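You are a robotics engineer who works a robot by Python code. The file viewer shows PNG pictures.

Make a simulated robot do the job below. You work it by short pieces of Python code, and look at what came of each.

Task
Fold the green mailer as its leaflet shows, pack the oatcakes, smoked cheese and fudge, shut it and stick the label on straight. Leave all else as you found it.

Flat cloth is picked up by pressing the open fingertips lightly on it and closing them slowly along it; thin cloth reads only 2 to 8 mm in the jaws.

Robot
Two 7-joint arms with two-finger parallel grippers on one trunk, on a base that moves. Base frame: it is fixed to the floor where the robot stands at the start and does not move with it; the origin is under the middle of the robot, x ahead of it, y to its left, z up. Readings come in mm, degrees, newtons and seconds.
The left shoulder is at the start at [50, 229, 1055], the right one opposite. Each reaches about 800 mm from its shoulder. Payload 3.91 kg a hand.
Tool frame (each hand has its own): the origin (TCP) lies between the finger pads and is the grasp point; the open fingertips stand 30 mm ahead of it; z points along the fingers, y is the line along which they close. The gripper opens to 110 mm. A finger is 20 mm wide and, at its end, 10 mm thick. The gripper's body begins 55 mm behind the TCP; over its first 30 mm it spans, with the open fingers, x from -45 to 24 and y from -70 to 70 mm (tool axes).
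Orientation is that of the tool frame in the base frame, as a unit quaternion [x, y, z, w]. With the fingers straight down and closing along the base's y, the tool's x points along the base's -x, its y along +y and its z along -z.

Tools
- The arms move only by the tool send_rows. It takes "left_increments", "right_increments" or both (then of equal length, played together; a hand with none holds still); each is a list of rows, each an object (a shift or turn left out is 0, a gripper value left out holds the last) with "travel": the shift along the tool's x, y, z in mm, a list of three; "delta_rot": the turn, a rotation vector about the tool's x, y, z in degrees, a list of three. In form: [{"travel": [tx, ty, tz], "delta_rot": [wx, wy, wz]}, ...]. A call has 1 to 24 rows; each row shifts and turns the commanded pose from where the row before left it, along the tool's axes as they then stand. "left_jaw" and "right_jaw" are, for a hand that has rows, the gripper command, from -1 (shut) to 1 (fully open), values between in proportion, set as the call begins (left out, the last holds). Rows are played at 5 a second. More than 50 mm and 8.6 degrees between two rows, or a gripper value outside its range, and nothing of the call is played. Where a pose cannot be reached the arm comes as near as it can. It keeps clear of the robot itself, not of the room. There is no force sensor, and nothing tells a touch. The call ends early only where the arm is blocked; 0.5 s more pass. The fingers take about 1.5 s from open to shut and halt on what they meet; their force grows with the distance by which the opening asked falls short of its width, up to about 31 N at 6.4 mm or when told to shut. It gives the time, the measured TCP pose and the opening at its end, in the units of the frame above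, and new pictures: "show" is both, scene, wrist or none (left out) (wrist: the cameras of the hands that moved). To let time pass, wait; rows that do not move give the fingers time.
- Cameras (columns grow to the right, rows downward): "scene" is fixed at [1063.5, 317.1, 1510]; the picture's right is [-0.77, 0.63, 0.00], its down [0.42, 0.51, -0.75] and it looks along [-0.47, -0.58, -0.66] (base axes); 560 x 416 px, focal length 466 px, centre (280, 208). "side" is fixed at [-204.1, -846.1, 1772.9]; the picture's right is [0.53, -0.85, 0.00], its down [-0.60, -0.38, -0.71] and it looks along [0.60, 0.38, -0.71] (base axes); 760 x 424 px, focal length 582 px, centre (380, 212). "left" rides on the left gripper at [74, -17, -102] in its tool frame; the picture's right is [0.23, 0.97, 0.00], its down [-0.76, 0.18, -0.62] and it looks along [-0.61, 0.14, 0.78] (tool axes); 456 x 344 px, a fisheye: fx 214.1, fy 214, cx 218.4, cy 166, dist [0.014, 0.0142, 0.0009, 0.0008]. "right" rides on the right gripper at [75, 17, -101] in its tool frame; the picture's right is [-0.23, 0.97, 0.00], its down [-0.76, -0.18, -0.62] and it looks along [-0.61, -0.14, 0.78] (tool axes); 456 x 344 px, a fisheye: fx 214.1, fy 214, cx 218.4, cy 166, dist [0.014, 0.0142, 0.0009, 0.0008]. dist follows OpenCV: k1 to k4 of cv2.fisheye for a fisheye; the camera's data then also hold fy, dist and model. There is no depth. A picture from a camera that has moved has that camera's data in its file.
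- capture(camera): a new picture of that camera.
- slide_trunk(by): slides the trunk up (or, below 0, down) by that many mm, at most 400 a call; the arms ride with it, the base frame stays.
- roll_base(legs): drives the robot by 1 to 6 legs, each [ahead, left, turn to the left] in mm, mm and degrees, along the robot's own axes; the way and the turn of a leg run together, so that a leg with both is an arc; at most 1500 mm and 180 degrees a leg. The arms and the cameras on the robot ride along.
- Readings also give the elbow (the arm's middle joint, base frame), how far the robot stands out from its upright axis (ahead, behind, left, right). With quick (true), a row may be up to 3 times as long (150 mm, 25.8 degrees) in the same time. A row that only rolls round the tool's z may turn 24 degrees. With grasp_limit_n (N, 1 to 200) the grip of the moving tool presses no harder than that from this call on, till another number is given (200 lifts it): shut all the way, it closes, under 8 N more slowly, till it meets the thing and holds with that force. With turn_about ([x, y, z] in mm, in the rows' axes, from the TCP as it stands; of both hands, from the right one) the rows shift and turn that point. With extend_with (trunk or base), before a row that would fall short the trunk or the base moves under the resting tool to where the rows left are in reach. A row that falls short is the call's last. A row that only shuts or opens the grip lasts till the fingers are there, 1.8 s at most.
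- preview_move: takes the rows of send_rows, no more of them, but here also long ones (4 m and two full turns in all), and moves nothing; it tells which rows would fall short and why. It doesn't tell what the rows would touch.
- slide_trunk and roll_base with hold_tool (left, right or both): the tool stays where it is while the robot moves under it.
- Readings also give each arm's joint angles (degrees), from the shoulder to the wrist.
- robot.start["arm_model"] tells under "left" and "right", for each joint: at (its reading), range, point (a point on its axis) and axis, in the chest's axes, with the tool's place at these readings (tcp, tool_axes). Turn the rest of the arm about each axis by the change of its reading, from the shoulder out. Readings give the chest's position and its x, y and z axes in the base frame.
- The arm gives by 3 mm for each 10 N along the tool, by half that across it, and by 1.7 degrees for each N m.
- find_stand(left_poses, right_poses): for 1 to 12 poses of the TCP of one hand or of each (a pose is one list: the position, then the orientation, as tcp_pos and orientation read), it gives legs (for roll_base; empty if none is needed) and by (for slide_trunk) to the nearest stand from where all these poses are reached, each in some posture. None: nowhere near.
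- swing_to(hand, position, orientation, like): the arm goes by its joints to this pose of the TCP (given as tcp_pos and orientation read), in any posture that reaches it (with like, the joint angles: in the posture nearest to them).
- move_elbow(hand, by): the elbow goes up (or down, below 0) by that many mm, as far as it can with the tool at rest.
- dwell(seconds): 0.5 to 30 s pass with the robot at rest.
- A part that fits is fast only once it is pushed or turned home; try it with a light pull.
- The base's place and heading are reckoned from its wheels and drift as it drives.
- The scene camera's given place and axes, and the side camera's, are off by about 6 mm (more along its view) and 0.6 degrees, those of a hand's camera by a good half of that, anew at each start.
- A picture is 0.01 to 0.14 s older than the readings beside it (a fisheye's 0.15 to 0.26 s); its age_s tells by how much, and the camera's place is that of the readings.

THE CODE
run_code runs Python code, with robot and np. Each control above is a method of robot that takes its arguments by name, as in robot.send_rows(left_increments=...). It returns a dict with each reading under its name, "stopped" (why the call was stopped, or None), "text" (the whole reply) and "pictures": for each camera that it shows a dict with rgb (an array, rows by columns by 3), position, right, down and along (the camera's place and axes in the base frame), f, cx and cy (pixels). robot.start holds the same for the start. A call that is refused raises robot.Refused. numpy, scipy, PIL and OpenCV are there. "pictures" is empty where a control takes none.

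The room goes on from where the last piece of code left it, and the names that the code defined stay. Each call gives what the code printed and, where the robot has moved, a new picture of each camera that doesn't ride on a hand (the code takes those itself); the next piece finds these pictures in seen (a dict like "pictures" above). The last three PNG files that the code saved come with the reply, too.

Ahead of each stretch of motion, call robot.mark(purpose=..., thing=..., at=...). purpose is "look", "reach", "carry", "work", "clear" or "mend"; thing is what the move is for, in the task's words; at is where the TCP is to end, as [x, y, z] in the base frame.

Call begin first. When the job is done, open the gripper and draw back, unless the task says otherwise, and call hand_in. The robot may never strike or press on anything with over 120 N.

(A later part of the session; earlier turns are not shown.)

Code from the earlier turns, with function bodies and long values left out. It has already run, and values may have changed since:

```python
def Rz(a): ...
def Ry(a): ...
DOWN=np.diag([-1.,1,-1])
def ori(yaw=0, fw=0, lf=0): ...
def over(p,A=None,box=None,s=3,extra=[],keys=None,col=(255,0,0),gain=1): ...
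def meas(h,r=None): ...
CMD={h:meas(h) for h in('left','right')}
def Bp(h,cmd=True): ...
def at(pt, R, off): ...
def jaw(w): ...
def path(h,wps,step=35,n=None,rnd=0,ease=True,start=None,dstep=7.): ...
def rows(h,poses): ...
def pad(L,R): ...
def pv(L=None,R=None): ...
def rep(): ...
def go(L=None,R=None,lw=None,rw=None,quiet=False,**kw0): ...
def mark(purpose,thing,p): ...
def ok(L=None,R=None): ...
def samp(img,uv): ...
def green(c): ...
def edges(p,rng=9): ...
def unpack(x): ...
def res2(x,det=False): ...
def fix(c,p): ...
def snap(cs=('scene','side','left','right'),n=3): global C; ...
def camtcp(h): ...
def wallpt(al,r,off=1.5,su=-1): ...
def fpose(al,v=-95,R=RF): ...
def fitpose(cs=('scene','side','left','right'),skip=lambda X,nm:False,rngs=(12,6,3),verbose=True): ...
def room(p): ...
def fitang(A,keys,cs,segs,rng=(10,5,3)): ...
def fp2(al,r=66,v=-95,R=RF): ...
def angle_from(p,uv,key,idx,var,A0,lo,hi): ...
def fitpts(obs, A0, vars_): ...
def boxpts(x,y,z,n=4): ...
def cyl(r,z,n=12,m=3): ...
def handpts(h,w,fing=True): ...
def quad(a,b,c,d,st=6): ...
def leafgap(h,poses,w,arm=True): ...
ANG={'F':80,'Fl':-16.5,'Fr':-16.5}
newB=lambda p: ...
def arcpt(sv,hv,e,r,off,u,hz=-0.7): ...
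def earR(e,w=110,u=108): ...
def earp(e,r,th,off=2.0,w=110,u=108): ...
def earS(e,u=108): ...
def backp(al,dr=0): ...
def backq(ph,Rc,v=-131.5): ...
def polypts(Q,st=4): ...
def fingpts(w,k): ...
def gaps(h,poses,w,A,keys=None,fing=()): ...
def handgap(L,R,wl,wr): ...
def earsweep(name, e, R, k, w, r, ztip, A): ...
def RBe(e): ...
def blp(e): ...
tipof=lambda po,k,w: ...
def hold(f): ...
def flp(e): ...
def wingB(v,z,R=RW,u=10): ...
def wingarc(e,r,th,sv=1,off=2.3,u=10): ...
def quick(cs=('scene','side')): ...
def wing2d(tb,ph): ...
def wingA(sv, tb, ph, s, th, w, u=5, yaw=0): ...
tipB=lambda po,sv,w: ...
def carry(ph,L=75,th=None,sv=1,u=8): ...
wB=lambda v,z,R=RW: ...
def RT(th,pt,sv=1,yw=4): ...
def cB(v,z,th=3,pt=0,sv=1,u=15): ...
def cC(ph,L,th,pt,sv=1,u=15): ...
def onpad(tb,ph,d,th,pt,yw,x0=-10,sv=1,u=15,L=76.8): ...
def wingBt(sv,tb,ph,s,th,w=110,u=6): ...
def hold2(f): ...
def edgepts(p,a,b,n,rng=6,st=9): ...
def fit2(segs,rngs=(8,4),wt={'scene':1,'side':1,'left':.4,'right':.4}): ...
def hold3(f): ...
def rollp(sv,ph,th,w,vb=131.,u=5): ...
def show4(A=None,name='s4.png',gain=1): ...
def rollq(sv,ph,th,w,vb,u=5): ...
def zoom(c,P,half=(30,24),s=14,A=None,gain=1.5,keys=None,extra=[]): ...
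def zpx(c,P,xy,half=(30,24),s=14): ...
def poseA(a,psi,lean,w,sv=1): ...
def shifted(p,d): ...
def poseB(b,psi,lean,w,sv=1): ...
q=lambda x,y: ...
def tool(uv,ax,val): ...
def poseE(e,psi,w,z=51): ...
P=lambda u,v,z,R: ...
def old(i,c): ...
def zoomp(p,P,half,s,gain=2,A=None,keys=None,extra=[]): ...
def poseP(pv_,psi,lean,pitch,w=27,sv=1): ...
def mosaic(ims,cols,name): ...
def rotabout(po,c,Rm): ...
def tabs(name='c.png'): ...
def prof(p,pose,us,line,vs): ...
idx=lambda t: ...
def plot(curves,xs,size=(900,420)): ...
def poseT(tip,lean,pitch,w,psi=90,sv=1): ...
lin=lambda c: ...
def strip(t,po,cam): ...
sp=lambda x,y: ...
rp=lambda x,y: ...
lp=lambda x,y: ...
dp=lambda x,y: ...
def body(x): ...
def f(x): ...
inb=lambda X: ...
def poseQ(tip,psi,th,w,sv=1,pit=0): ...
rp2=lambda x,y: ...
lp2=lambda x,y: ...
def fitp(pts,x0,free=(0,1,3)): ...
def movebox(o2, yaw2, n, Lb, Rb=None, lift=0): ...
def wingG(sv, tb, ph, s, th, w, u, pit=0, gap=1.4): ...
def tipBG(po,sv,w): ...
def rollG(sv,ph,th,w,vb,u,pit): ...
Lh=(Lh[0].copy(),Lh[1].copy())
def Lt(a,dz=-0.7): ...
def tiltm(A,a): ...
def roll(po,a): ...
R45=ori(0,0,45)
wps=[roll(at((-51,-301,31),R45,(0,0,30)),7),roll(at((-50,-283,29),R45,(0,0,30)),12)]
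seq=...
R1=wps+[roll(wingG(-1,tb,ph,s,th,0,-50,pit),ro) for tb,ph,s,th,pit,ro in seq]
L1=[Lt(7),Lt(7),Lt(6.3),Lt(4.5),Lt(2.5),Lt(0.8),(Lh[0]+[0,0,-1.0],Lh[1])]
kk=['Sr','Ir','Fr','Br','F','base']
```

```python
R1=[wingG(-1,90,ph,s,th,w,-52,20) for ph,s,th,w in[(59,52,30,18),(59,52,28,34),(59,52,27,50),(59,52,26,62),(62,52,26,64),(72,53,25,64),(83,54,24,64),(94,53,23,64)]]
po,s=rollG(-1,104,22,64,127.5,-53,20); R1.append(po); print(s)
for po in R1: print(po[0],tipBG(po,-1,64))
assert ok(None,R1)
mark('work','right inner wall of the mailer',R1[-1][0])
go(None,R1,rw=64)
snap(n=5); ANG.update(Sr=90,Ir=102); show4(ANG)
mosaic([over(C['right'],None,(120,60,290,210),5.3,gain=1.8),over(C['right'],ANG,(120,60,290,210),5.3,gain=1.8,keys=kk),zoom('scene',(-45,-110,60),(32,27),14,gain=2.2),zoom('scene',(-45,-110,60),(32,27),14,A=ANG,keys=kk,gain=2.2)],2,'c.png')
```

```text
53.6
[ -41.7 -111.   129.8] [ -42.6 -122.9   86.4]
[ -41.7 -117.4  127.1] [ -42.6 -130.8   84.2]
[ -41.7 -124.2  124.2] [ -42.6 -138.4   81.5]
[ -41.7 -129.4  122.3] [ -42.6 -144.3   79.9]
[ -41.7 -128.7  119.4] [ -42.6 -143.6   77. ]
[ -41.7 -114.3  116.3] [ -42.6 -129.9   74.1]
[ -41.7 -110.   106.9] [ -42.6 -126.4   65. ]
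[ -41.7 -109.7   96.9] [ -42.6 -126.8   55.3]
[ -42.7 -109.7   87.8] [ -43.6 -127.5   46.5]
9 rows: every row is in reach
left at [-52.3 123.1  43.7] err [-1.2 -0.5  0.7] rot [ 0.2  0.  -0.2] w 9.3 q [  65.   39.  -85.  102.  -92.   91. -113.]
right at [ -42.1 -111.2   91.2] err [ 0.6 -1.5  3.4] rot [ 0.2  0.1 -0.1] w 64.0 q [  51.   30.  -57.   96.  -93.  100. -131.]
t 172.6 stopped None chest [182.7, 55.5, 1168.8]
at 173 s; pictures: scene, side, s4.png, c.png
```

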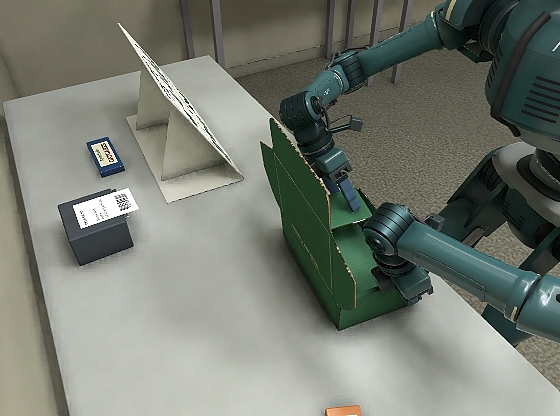

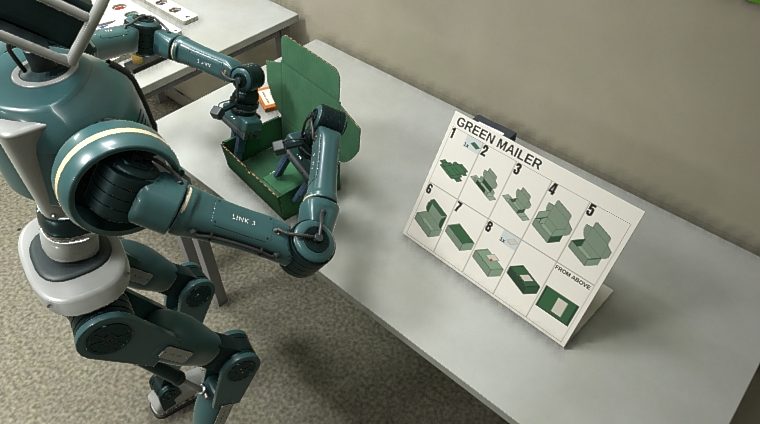

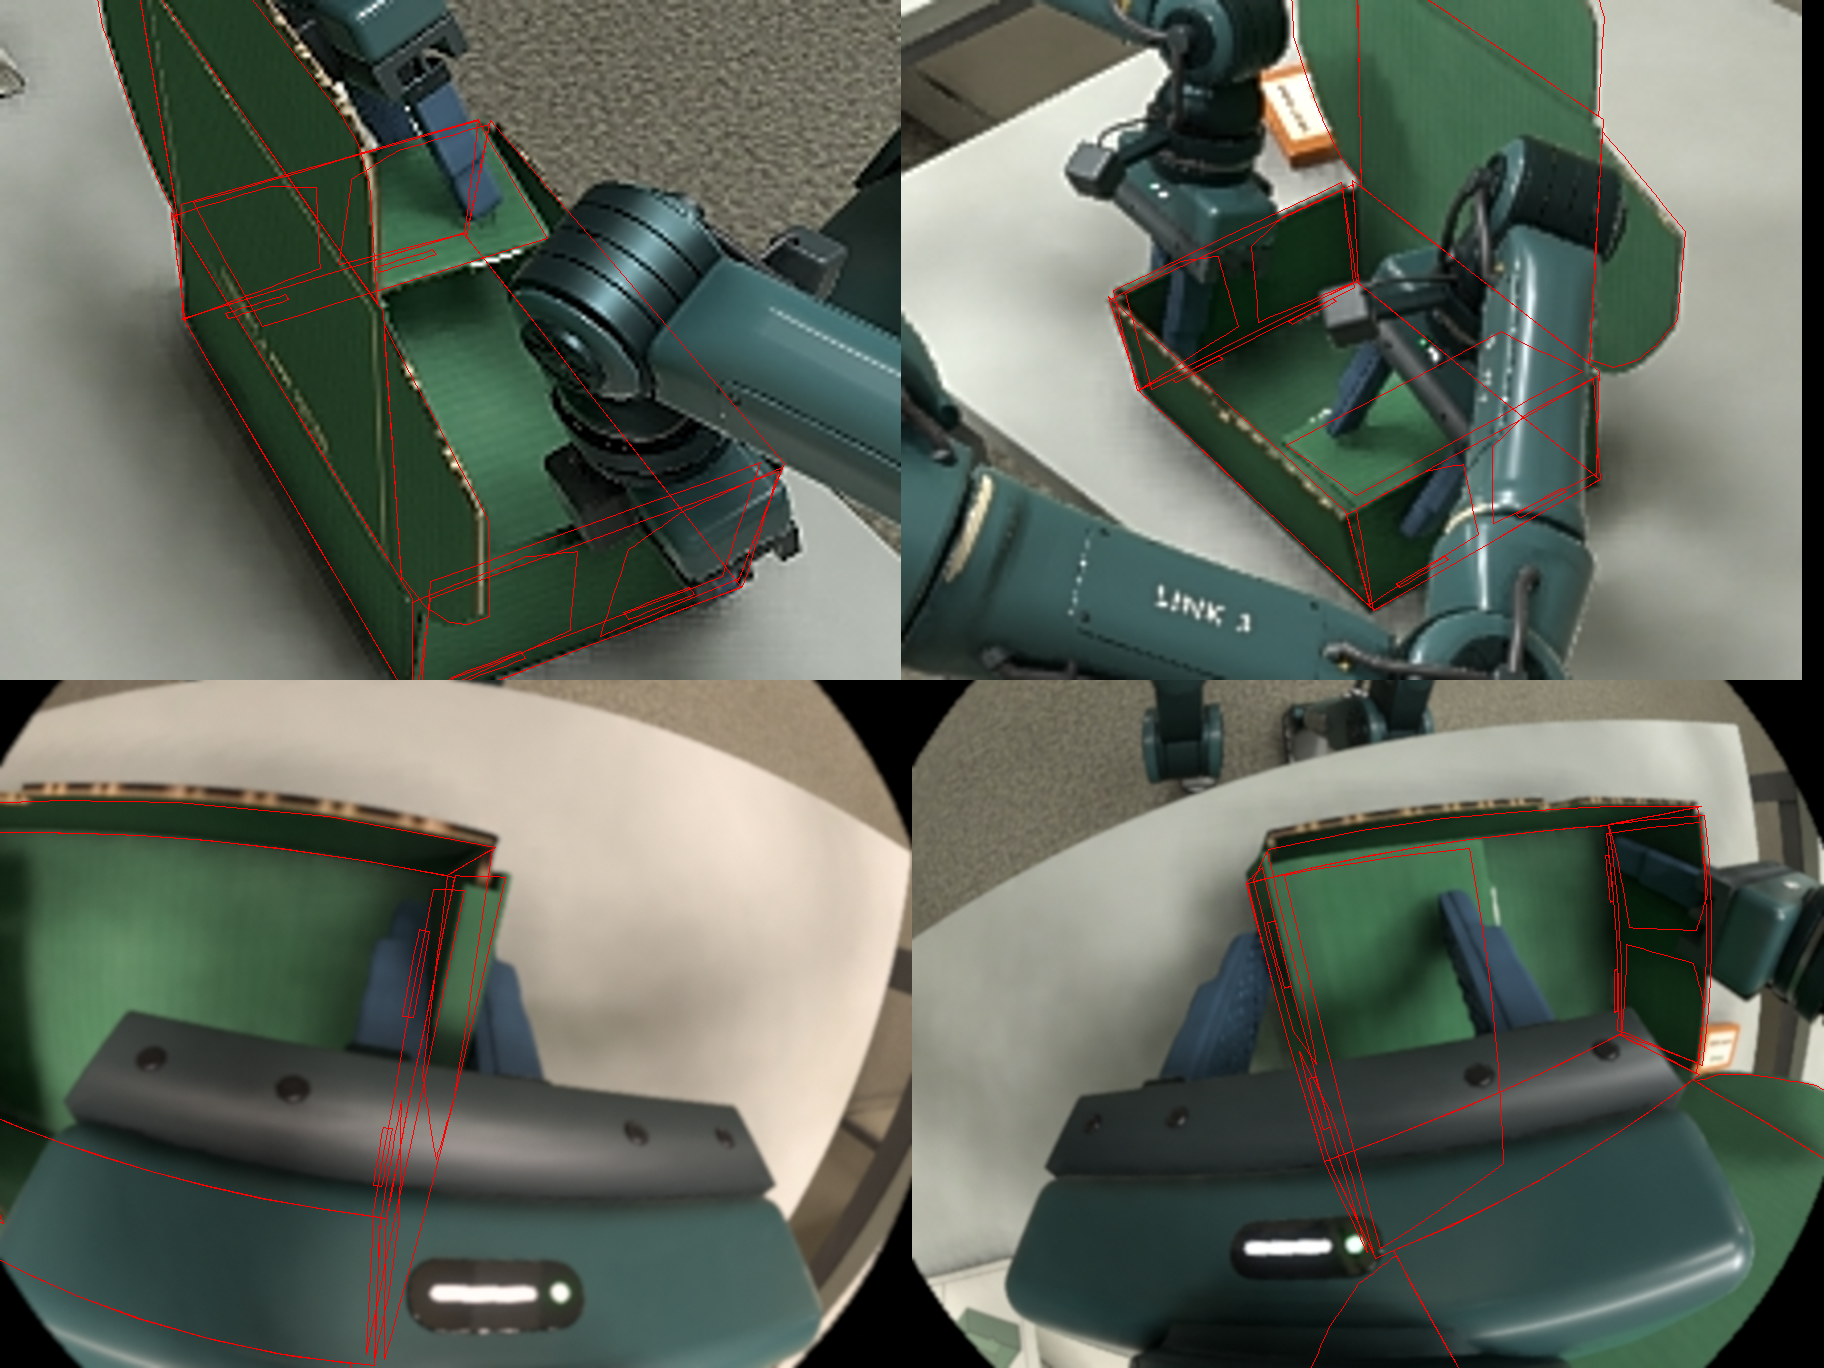

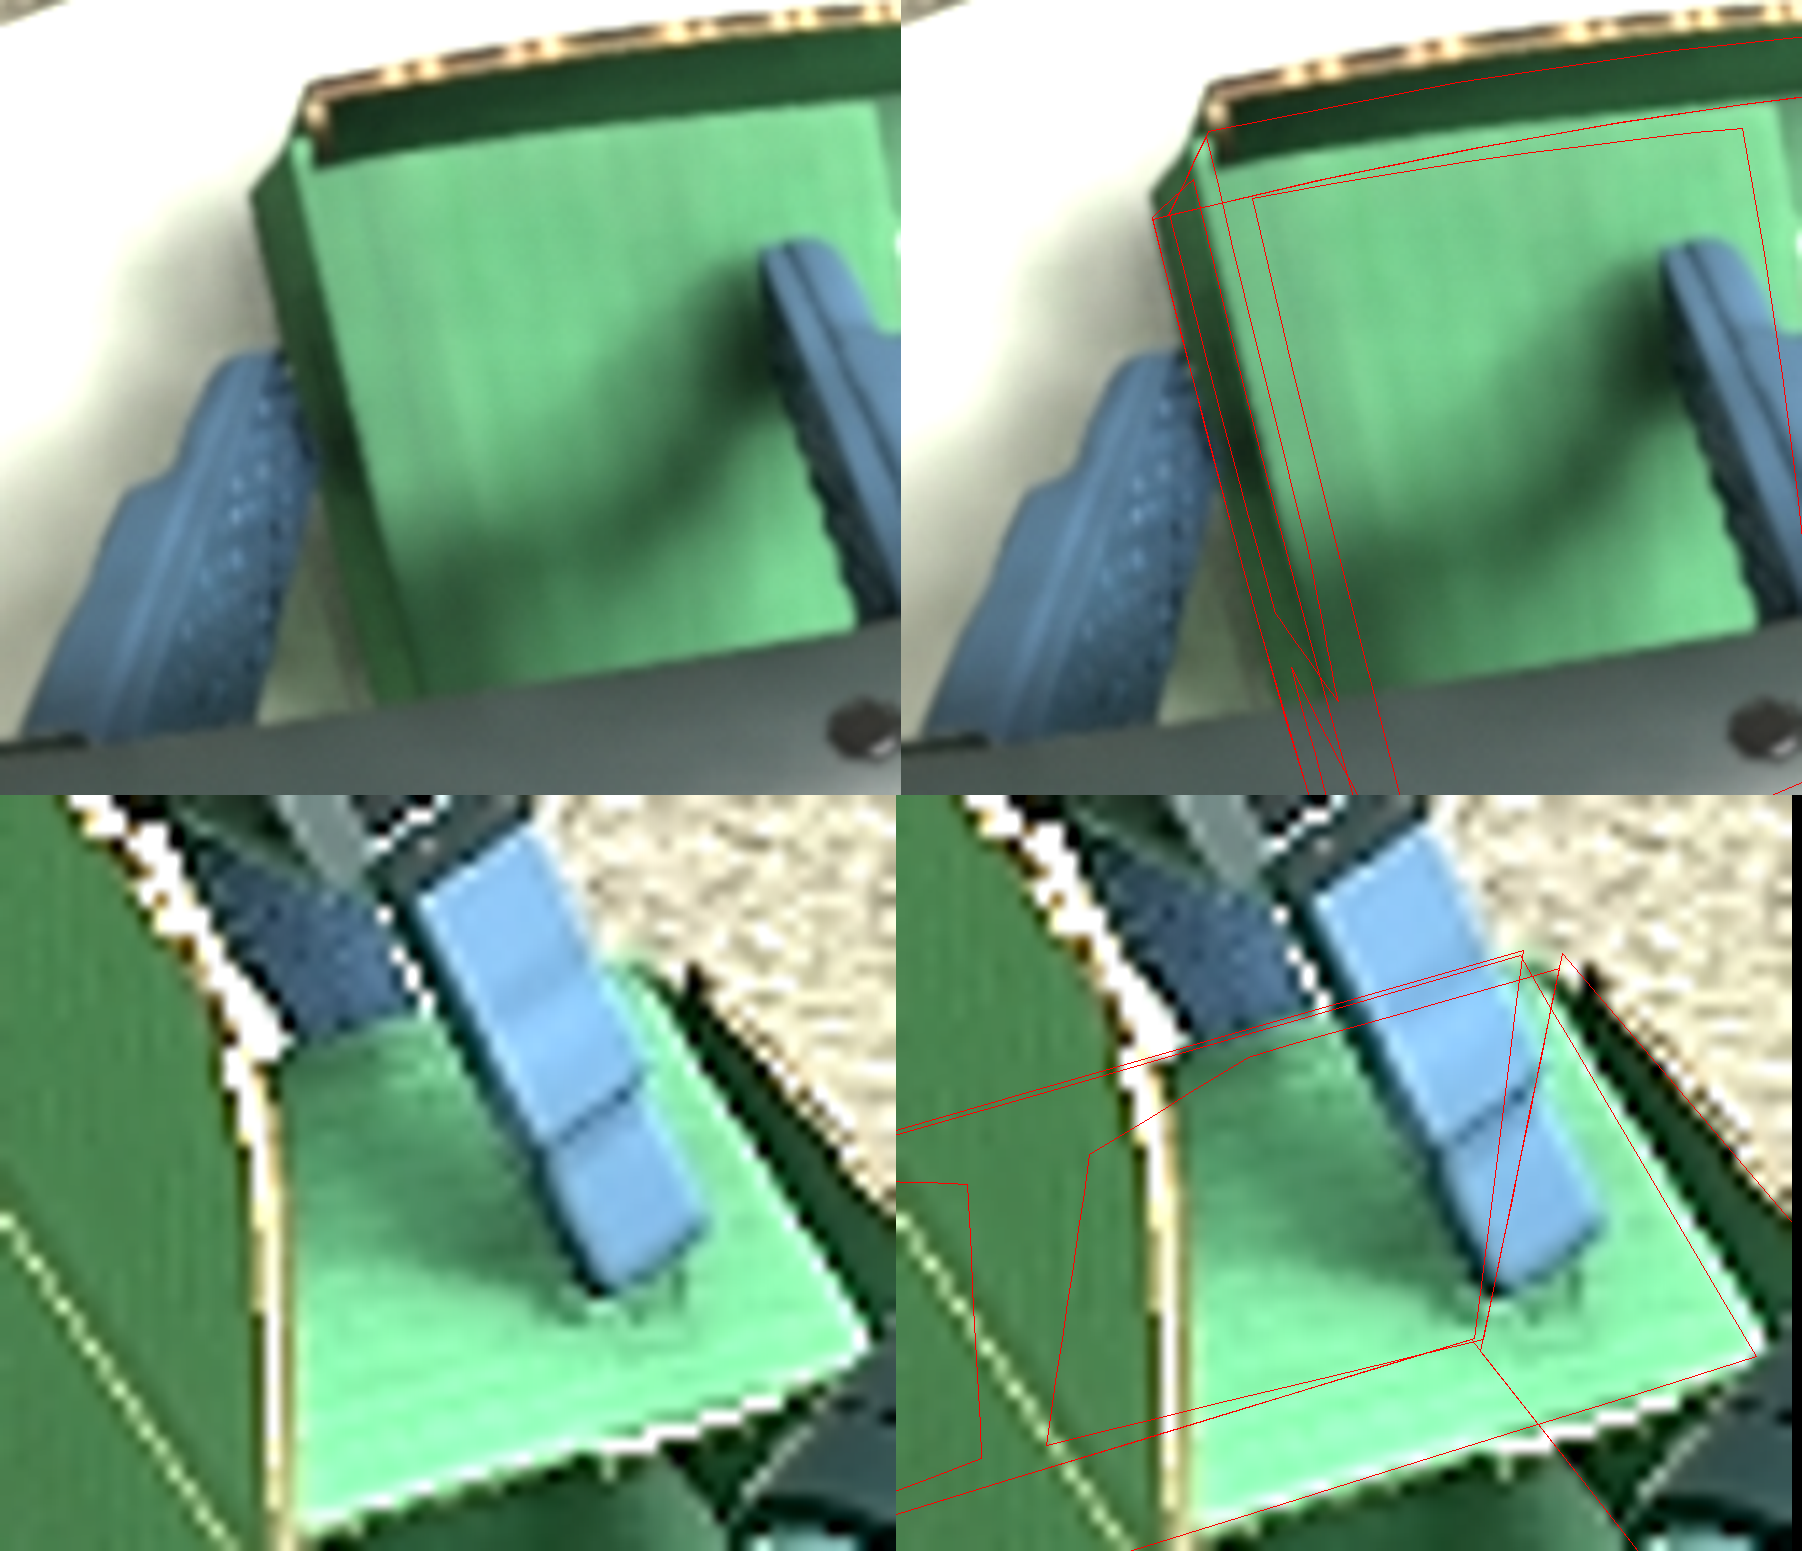

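```python
R1=[]
for ph,th,w in[(122,16,55),(138,11,45),(152,6,34),(164,2,23)]:
    po,s=rollG(-1,ph,th,w,127.3,-55,20); R1.append(po); print(s,po[0],tipBG(po,-1,w))
R20=Ry(20)@DOWN
R1+=[(np.array([-46,-121.3,58.]),R20),(np.array([-47,-122.7,50.]),R20),(np.array([-47,-122.7,46.]),R20)]
assert ok(None,R1)
print(gaps('right',R1,30,{**ANG,'Ir':180},keys=['F','B','lid','Dr','tuck'],fing=(-1,1)),handgap([Bp('left')],R1,9,30))
go(None,R1,rw=0,grasp_limit_n=9)
snap(n=5); ANG.update(Sr=90,Ir=180); show4(ANG)
mosaic([over(C['right'],None,(120,60,290,210),5.3,gain=1.8),over(C['right'],ANG,(120,60,290,210),5.3,gain=1.8,keys=kk),zoom('scene',(-45,-110,40),(32,27),14,gain=2.2),zoom('scene',(-45,-110,40),(32,27),14,A=ANG,keys=kk,gain=2.2)],2,'c.png')
```

```text
52.7 [ -44.7 -109.6   77.3] [ -45.6 -127.3   39.3]
52.8 [ -44.7 -111.2   68.8] [ -45.6 -127.3   33.5]
52.2 [ -44.7 -113.7   63.8] [ -45.6 -127.3   30.5]
48.6 [ -44.7 -116.9   63.6] [ -45.6 -127.3   31.6]
7 rows: every row is in reach
{'F': (16, 6)} 117
left at [-51.5 123.5  43.8] err [-0.5 -0.1  0.8] rot [ 0.2  0.  -0.2] w 9.3 q [  65.   39.  -85.  102.  -92.   91. -113.]
right at [ -46.  -121.7   48. ] err [1. 1. 2.] rot [ 0.3 -0.1 -0.1] w 39.1 q [  63.   27.  -78.   93.  -97.  100. -121.]
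t 174.6 stopped None chest [184.0, 55.1, 1167.5]
at 176 s; pictures: scene, side, s4.png, c.png
```

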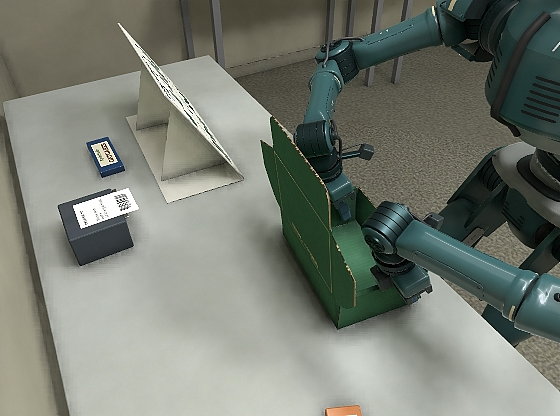

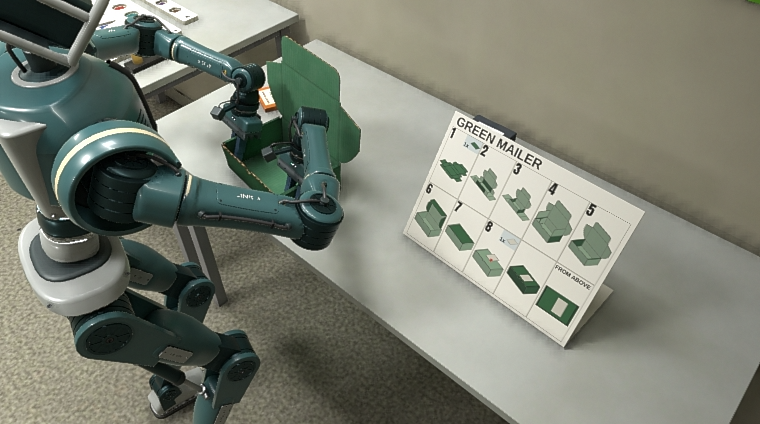

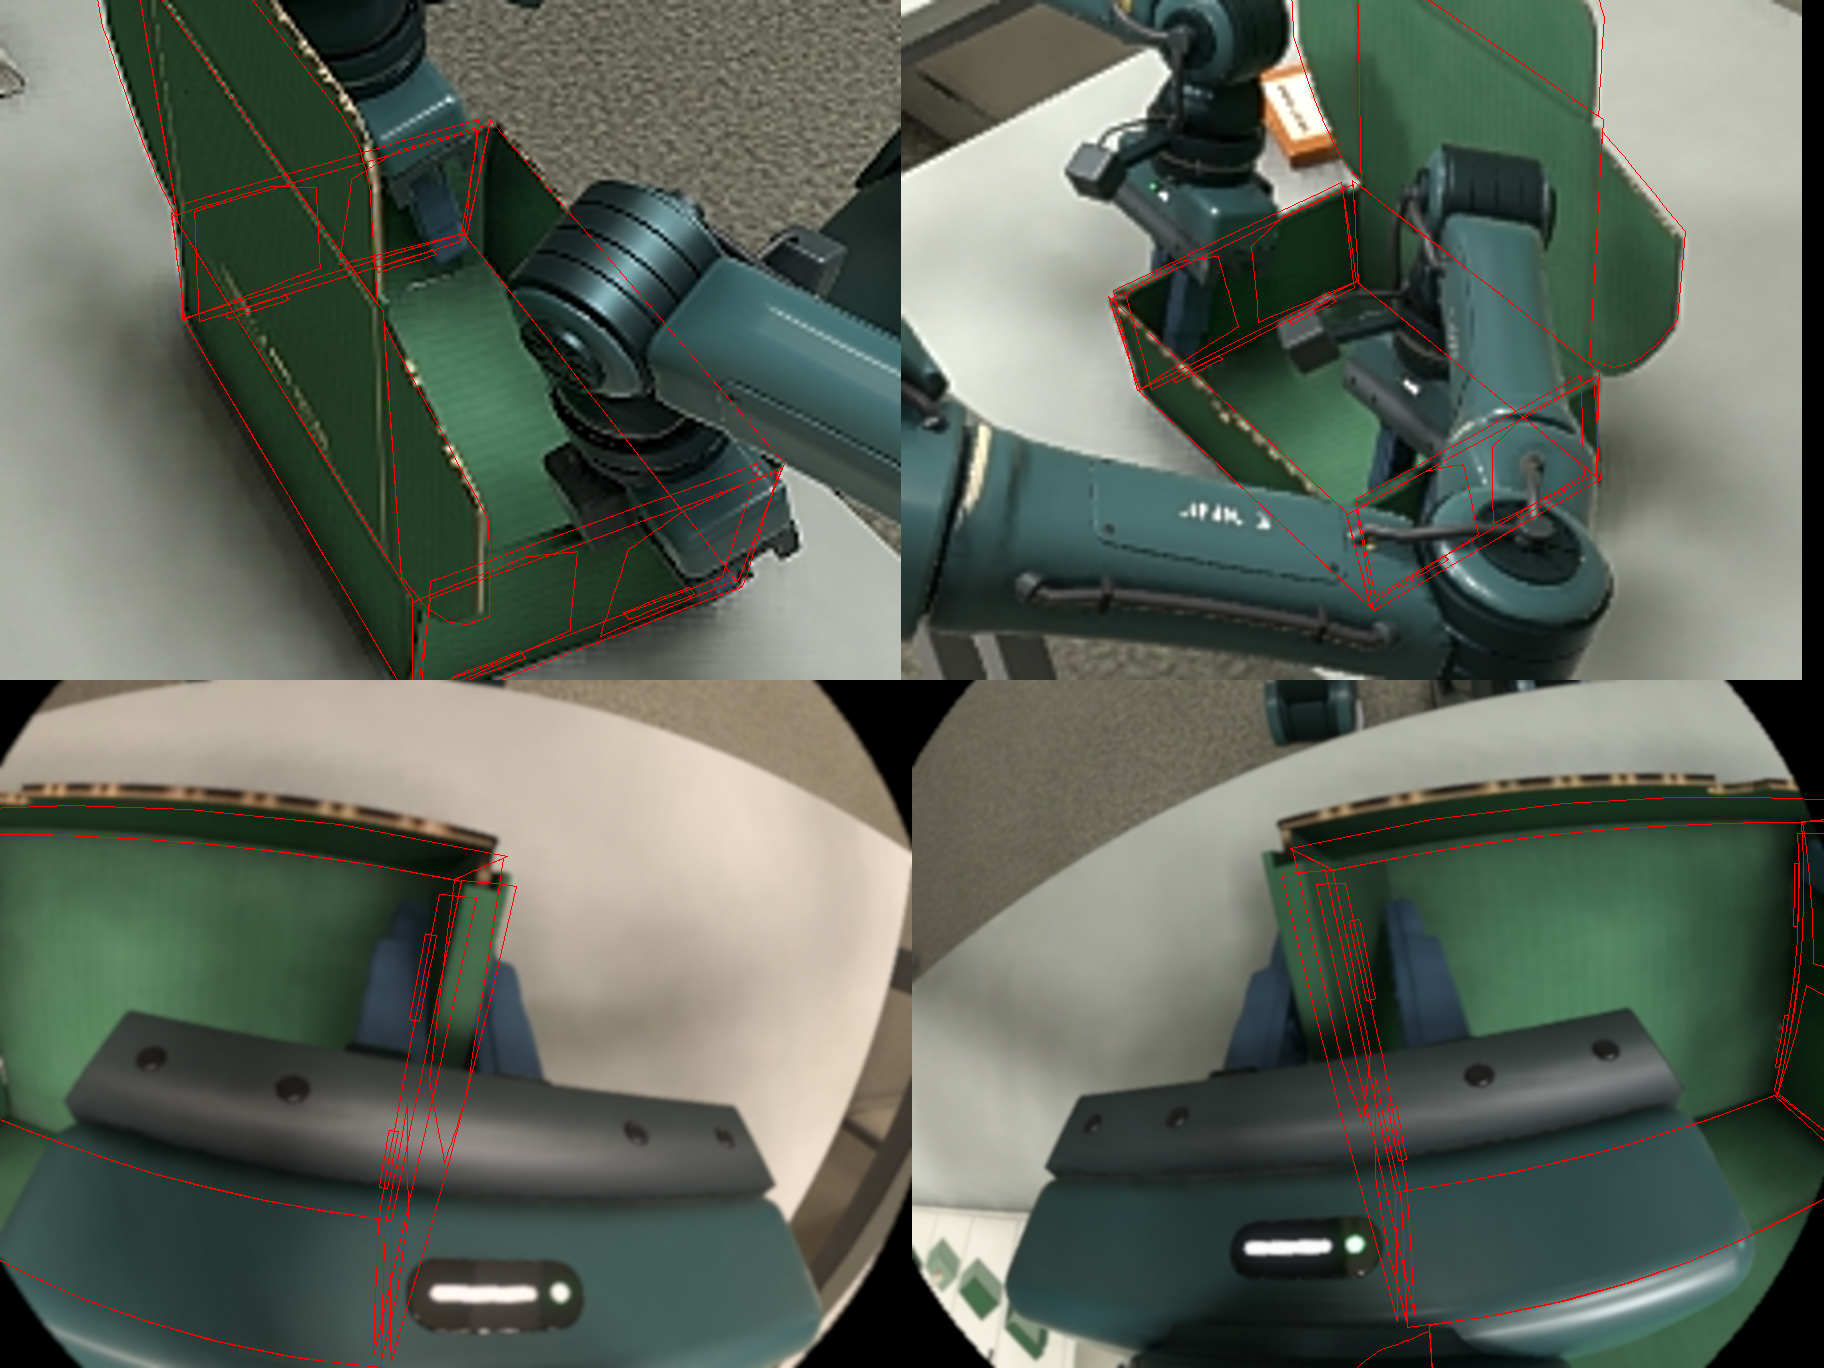

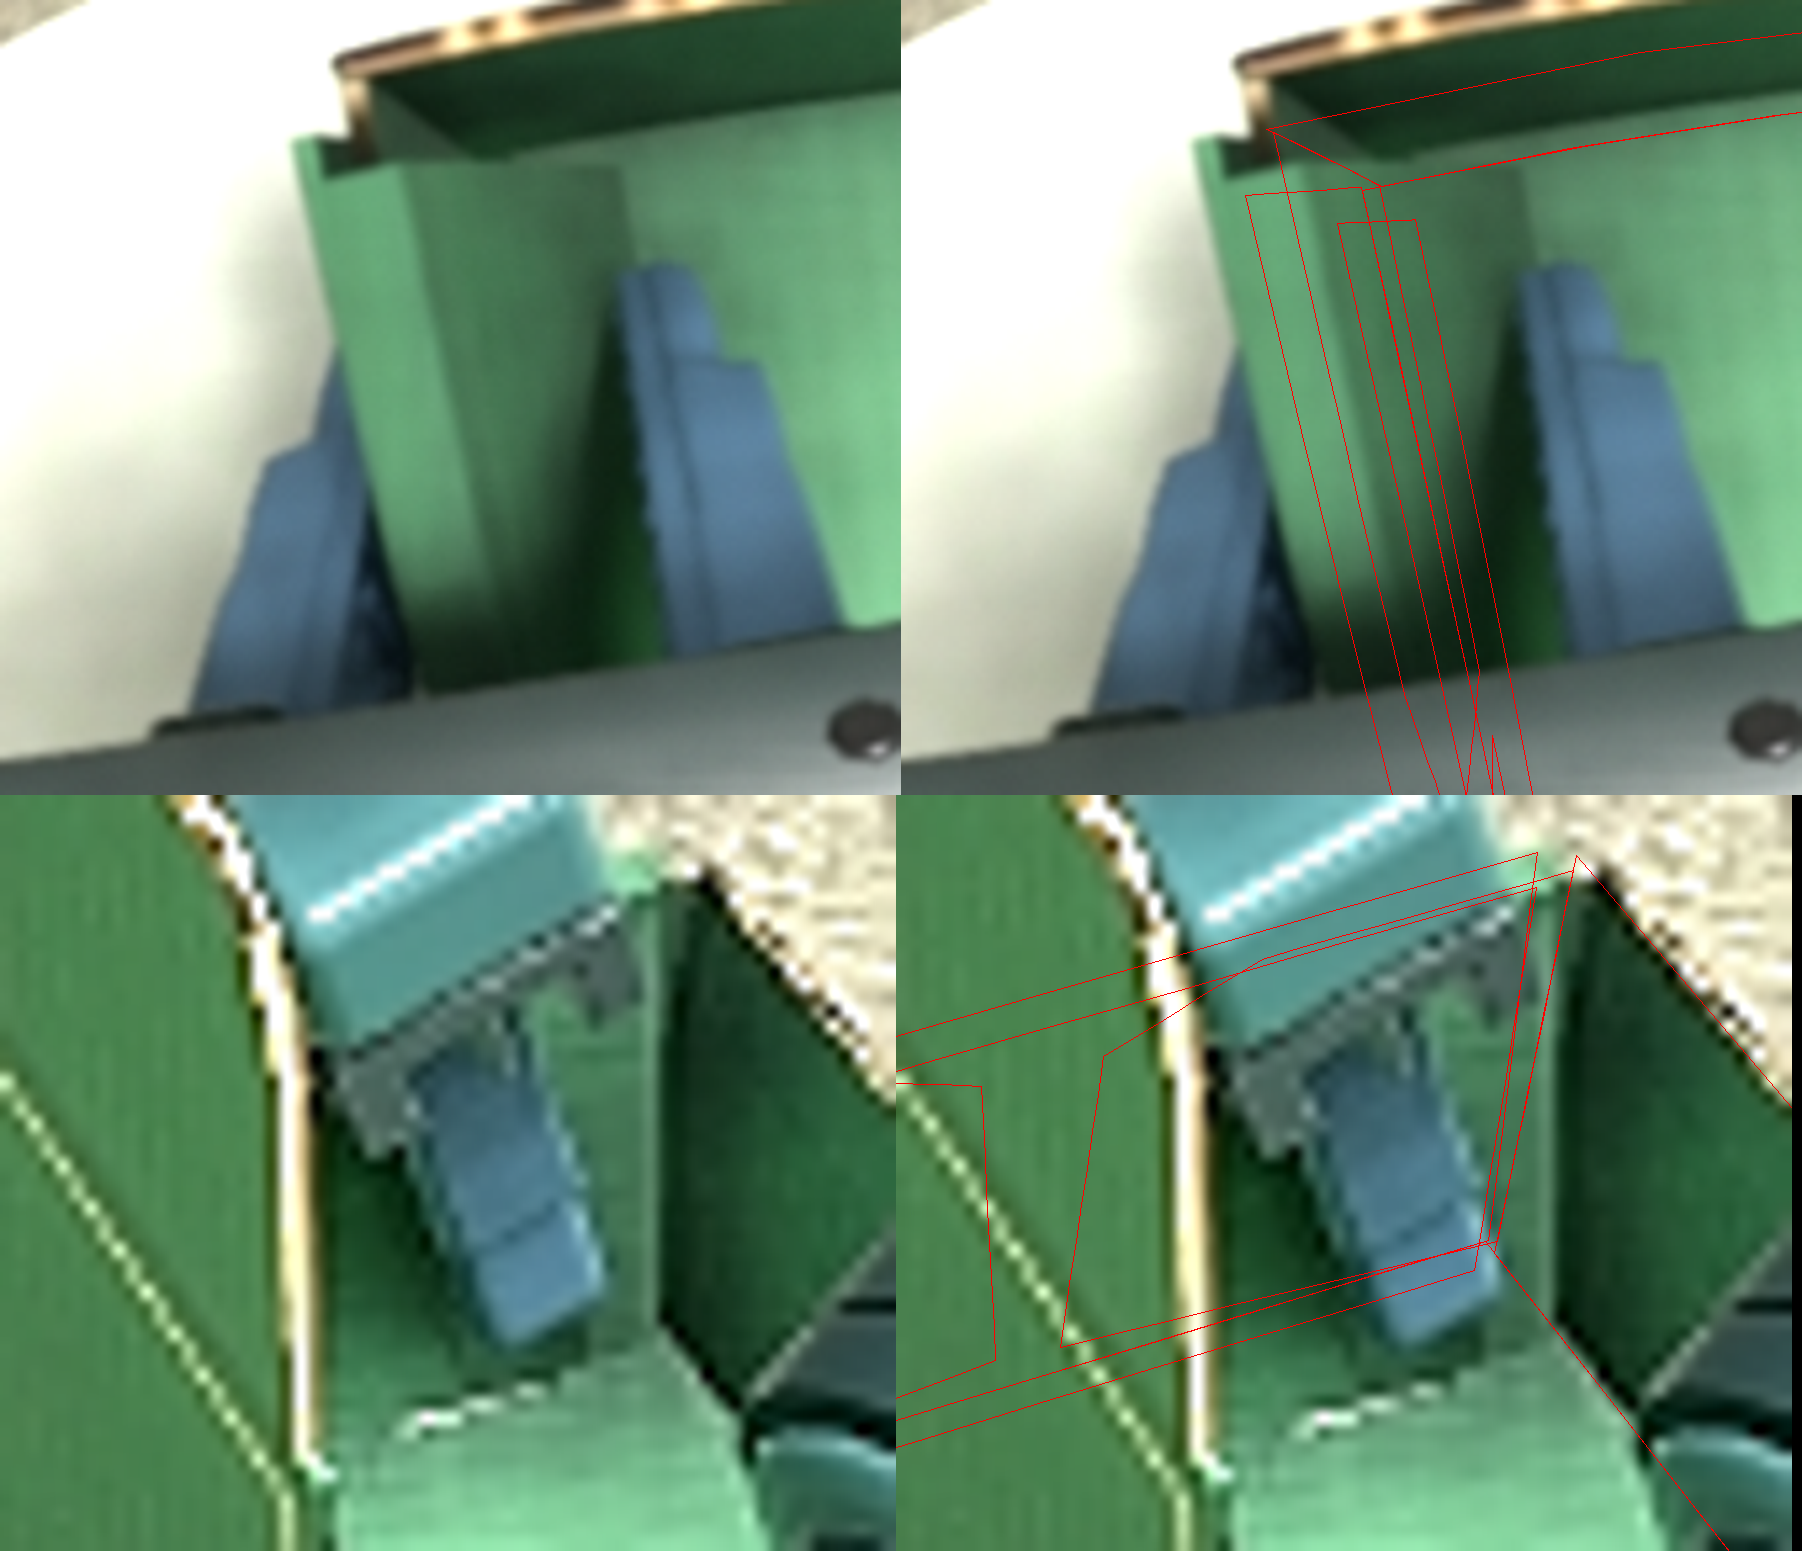

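```python
Rp=Bp('right')
go(None,[Rp]*4,rw=0,grasp_limit_n=22)
snap(n=5)
mosaic([over(C['right'],None,(120,60,290,210),5.3,gain=1.8),over(C['right'],ANG,(120,60,290,210),5.3,gain=1.8,keys=kk),zoom('scene',(-45,-110,40),(32,27),14,gain=2.2),zoom('left',(43,-118,0),(20,17),22,gain=2.5)],2,'c.png')
```

```text
left at [-51.7 123.5  43.8] err [-0.7 -0.1  0.8] rot [ 0.1  0.  -0. ] w 9.3 q [  65.   39.  -85.  102.  -92.   91. -112.]
right at [ -46.9 -123.4   50.2] err [ 0.1 -0.7  4.2] rot [ 0.1  0.  -0.2] w 9.1 q [  63.   27.  -78.   92.  -97.  100. -121.]
t 178.0 stopped None chest [183.8, 55.1, 1167.5]
at 178 s; pictures: scene, side, c.png
```

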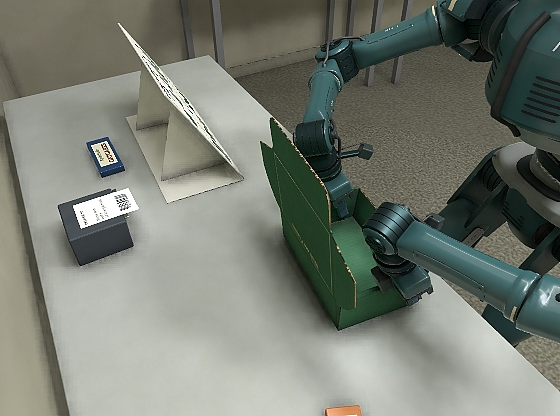

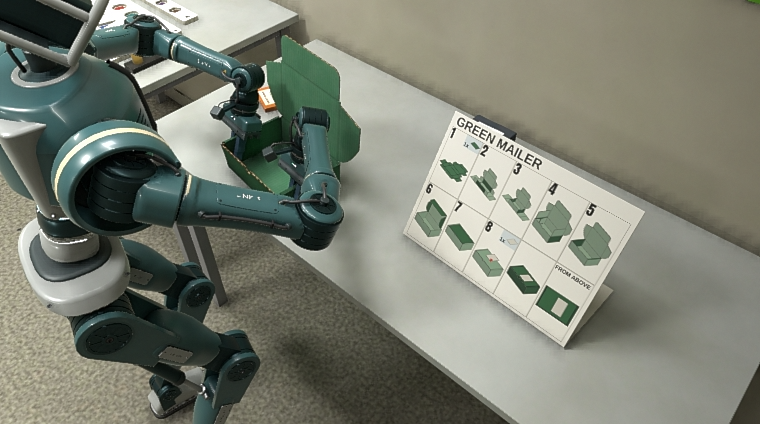

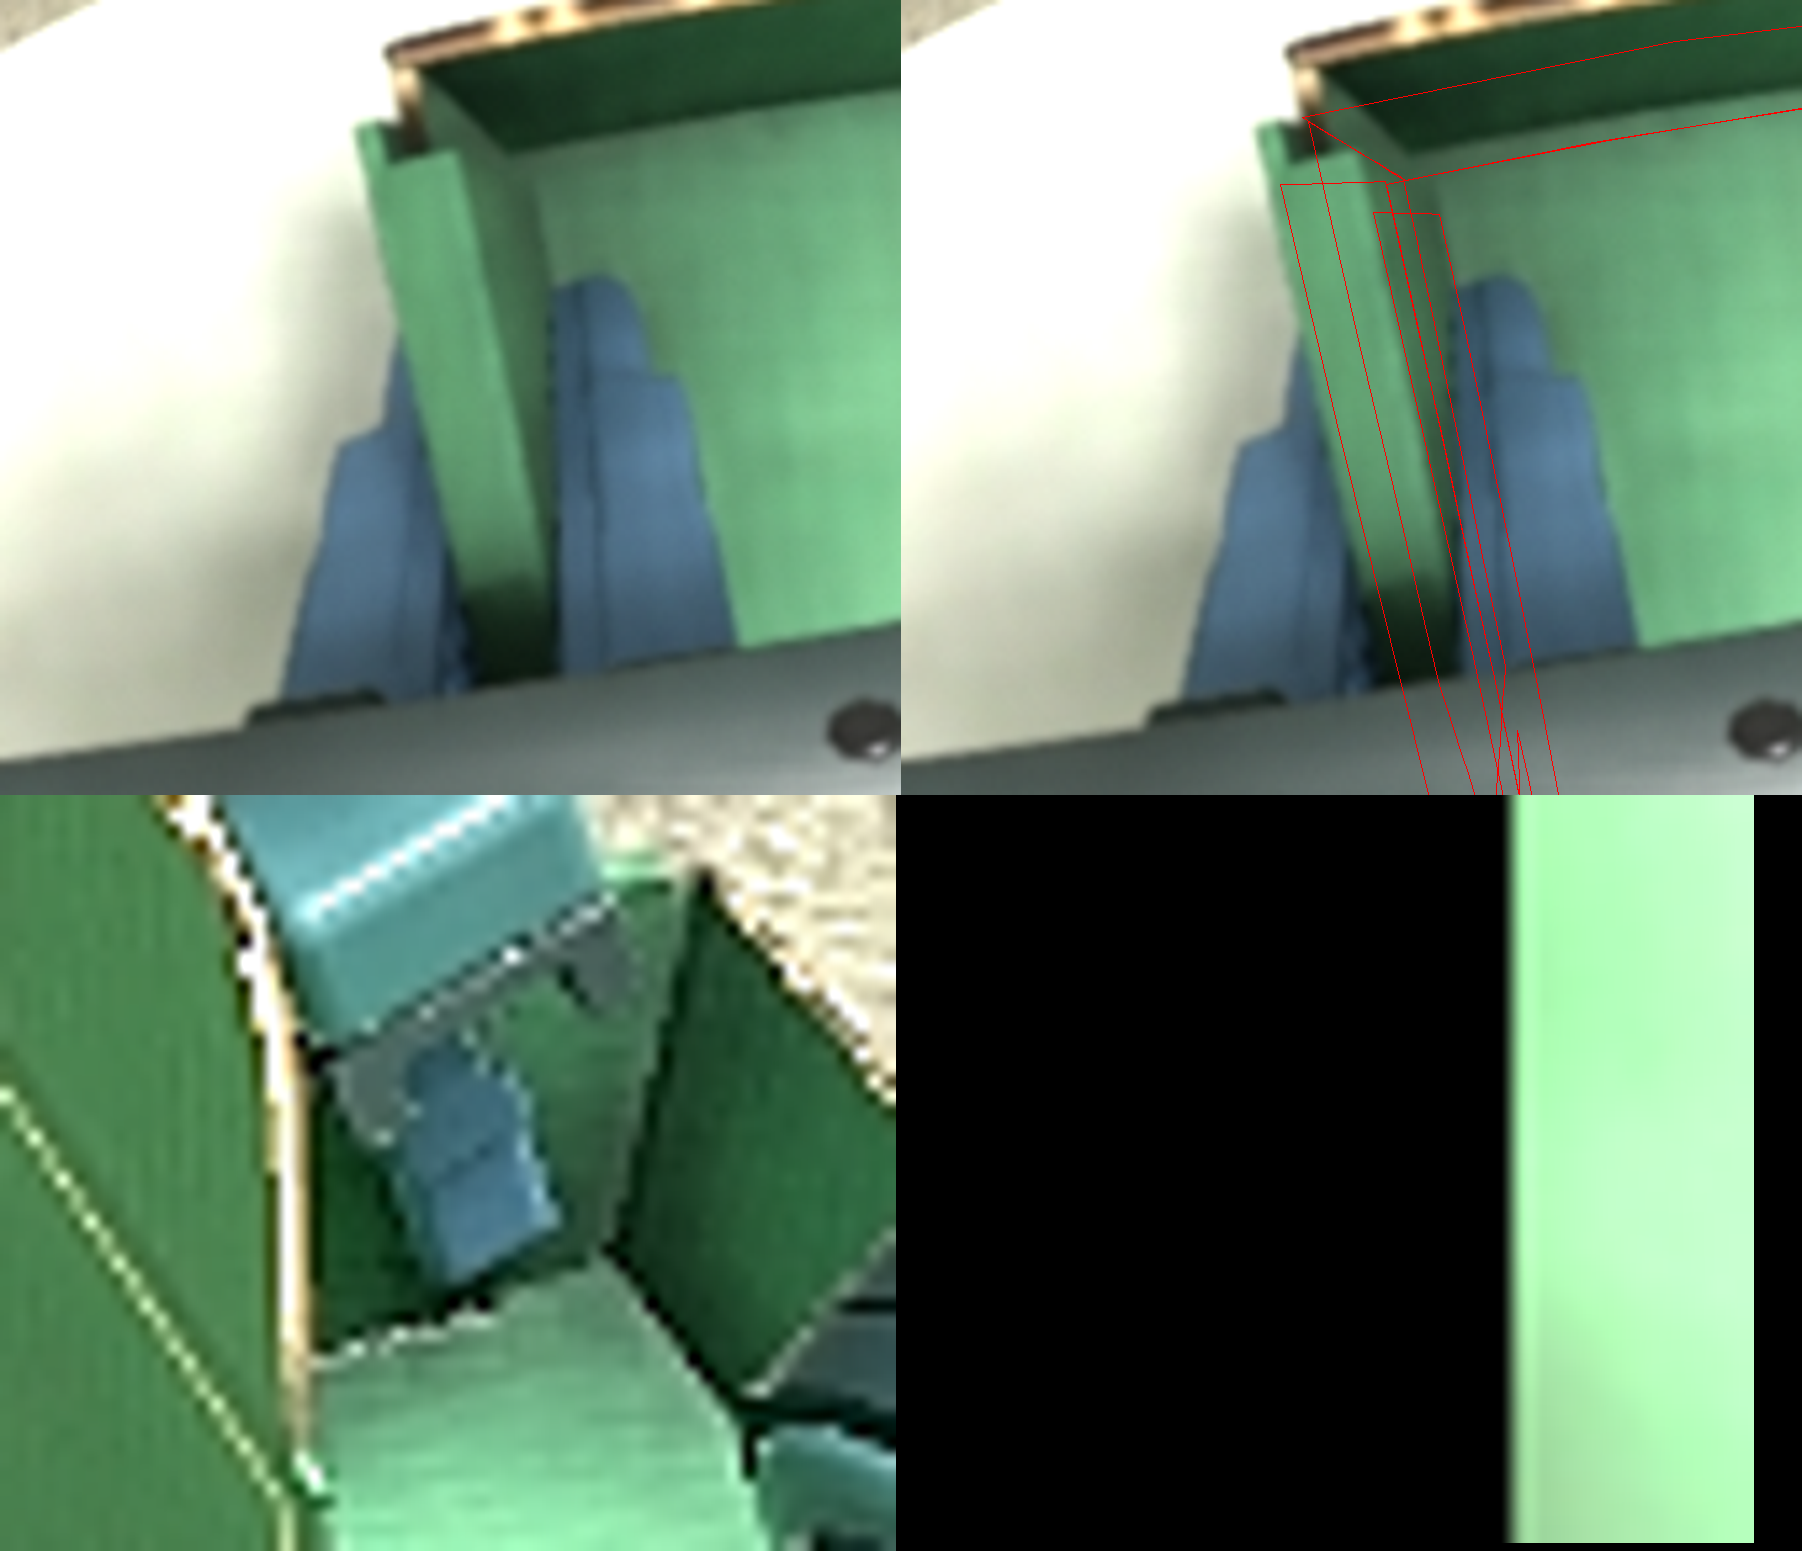

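```python
R215=Ry(21.5)@DOWN
R1=[(np.array([-47.3,-123.0,41.]),Ry(20.5)@DOWN),(np.array([-48,-123.6,34.]),Ry(21)@DOWN),(np.array([-48.8,-124.3,28.]),R215),(np.array([-49.3,-124.8,24.]),R215)]
assert ok(None,R1)
mark('work','right inner wall: press its tabs into the slots',(-47,-123,40))
go(None,R1+[R1[-1]]*4,grasp_limit_n=18)
pm,Rm=Bp('right',False); print('connector corner',pm+Rm@[-45,0,-55])
snap(n=5)
mosaic([over(C['right'],None,(120,60,290,210),5.3,gain=1.8),over(C['right'],ANG,(120,60,290,210),5.3,gain=1.8,keys=kk),zoom('scene',(-45,-110,40),(32,27),14,gain=2.2),zoom('scene',(-45,-110,40),(32,27),14,gain=2.2,A=ANG,keys=['base','slot-1r'])],2,'c.png')
```

```text
4 rows: every row is in reach
left at [-52.4 124.3  43. ] err [-1.3  0.7  0. ] rot [0.1 0.  0.1] w 9.3 q [  65.   39.  -85.  102.  -92.   91. -112.]
right at [ -45.5 -122.5   39.8] err [ 3.8  2.3 15.8] rot [ 0.4 -1.4 -0.4] w 9.2 q [  62.   27.  -79.   91.  -98.   99. -122.]
t 179.7 stopped None chest [182.6, 56.5, 1167.7]
connector corner [  15.7 -123.2   76. ]
at 180 s; pictures: scene, side, c.png
```

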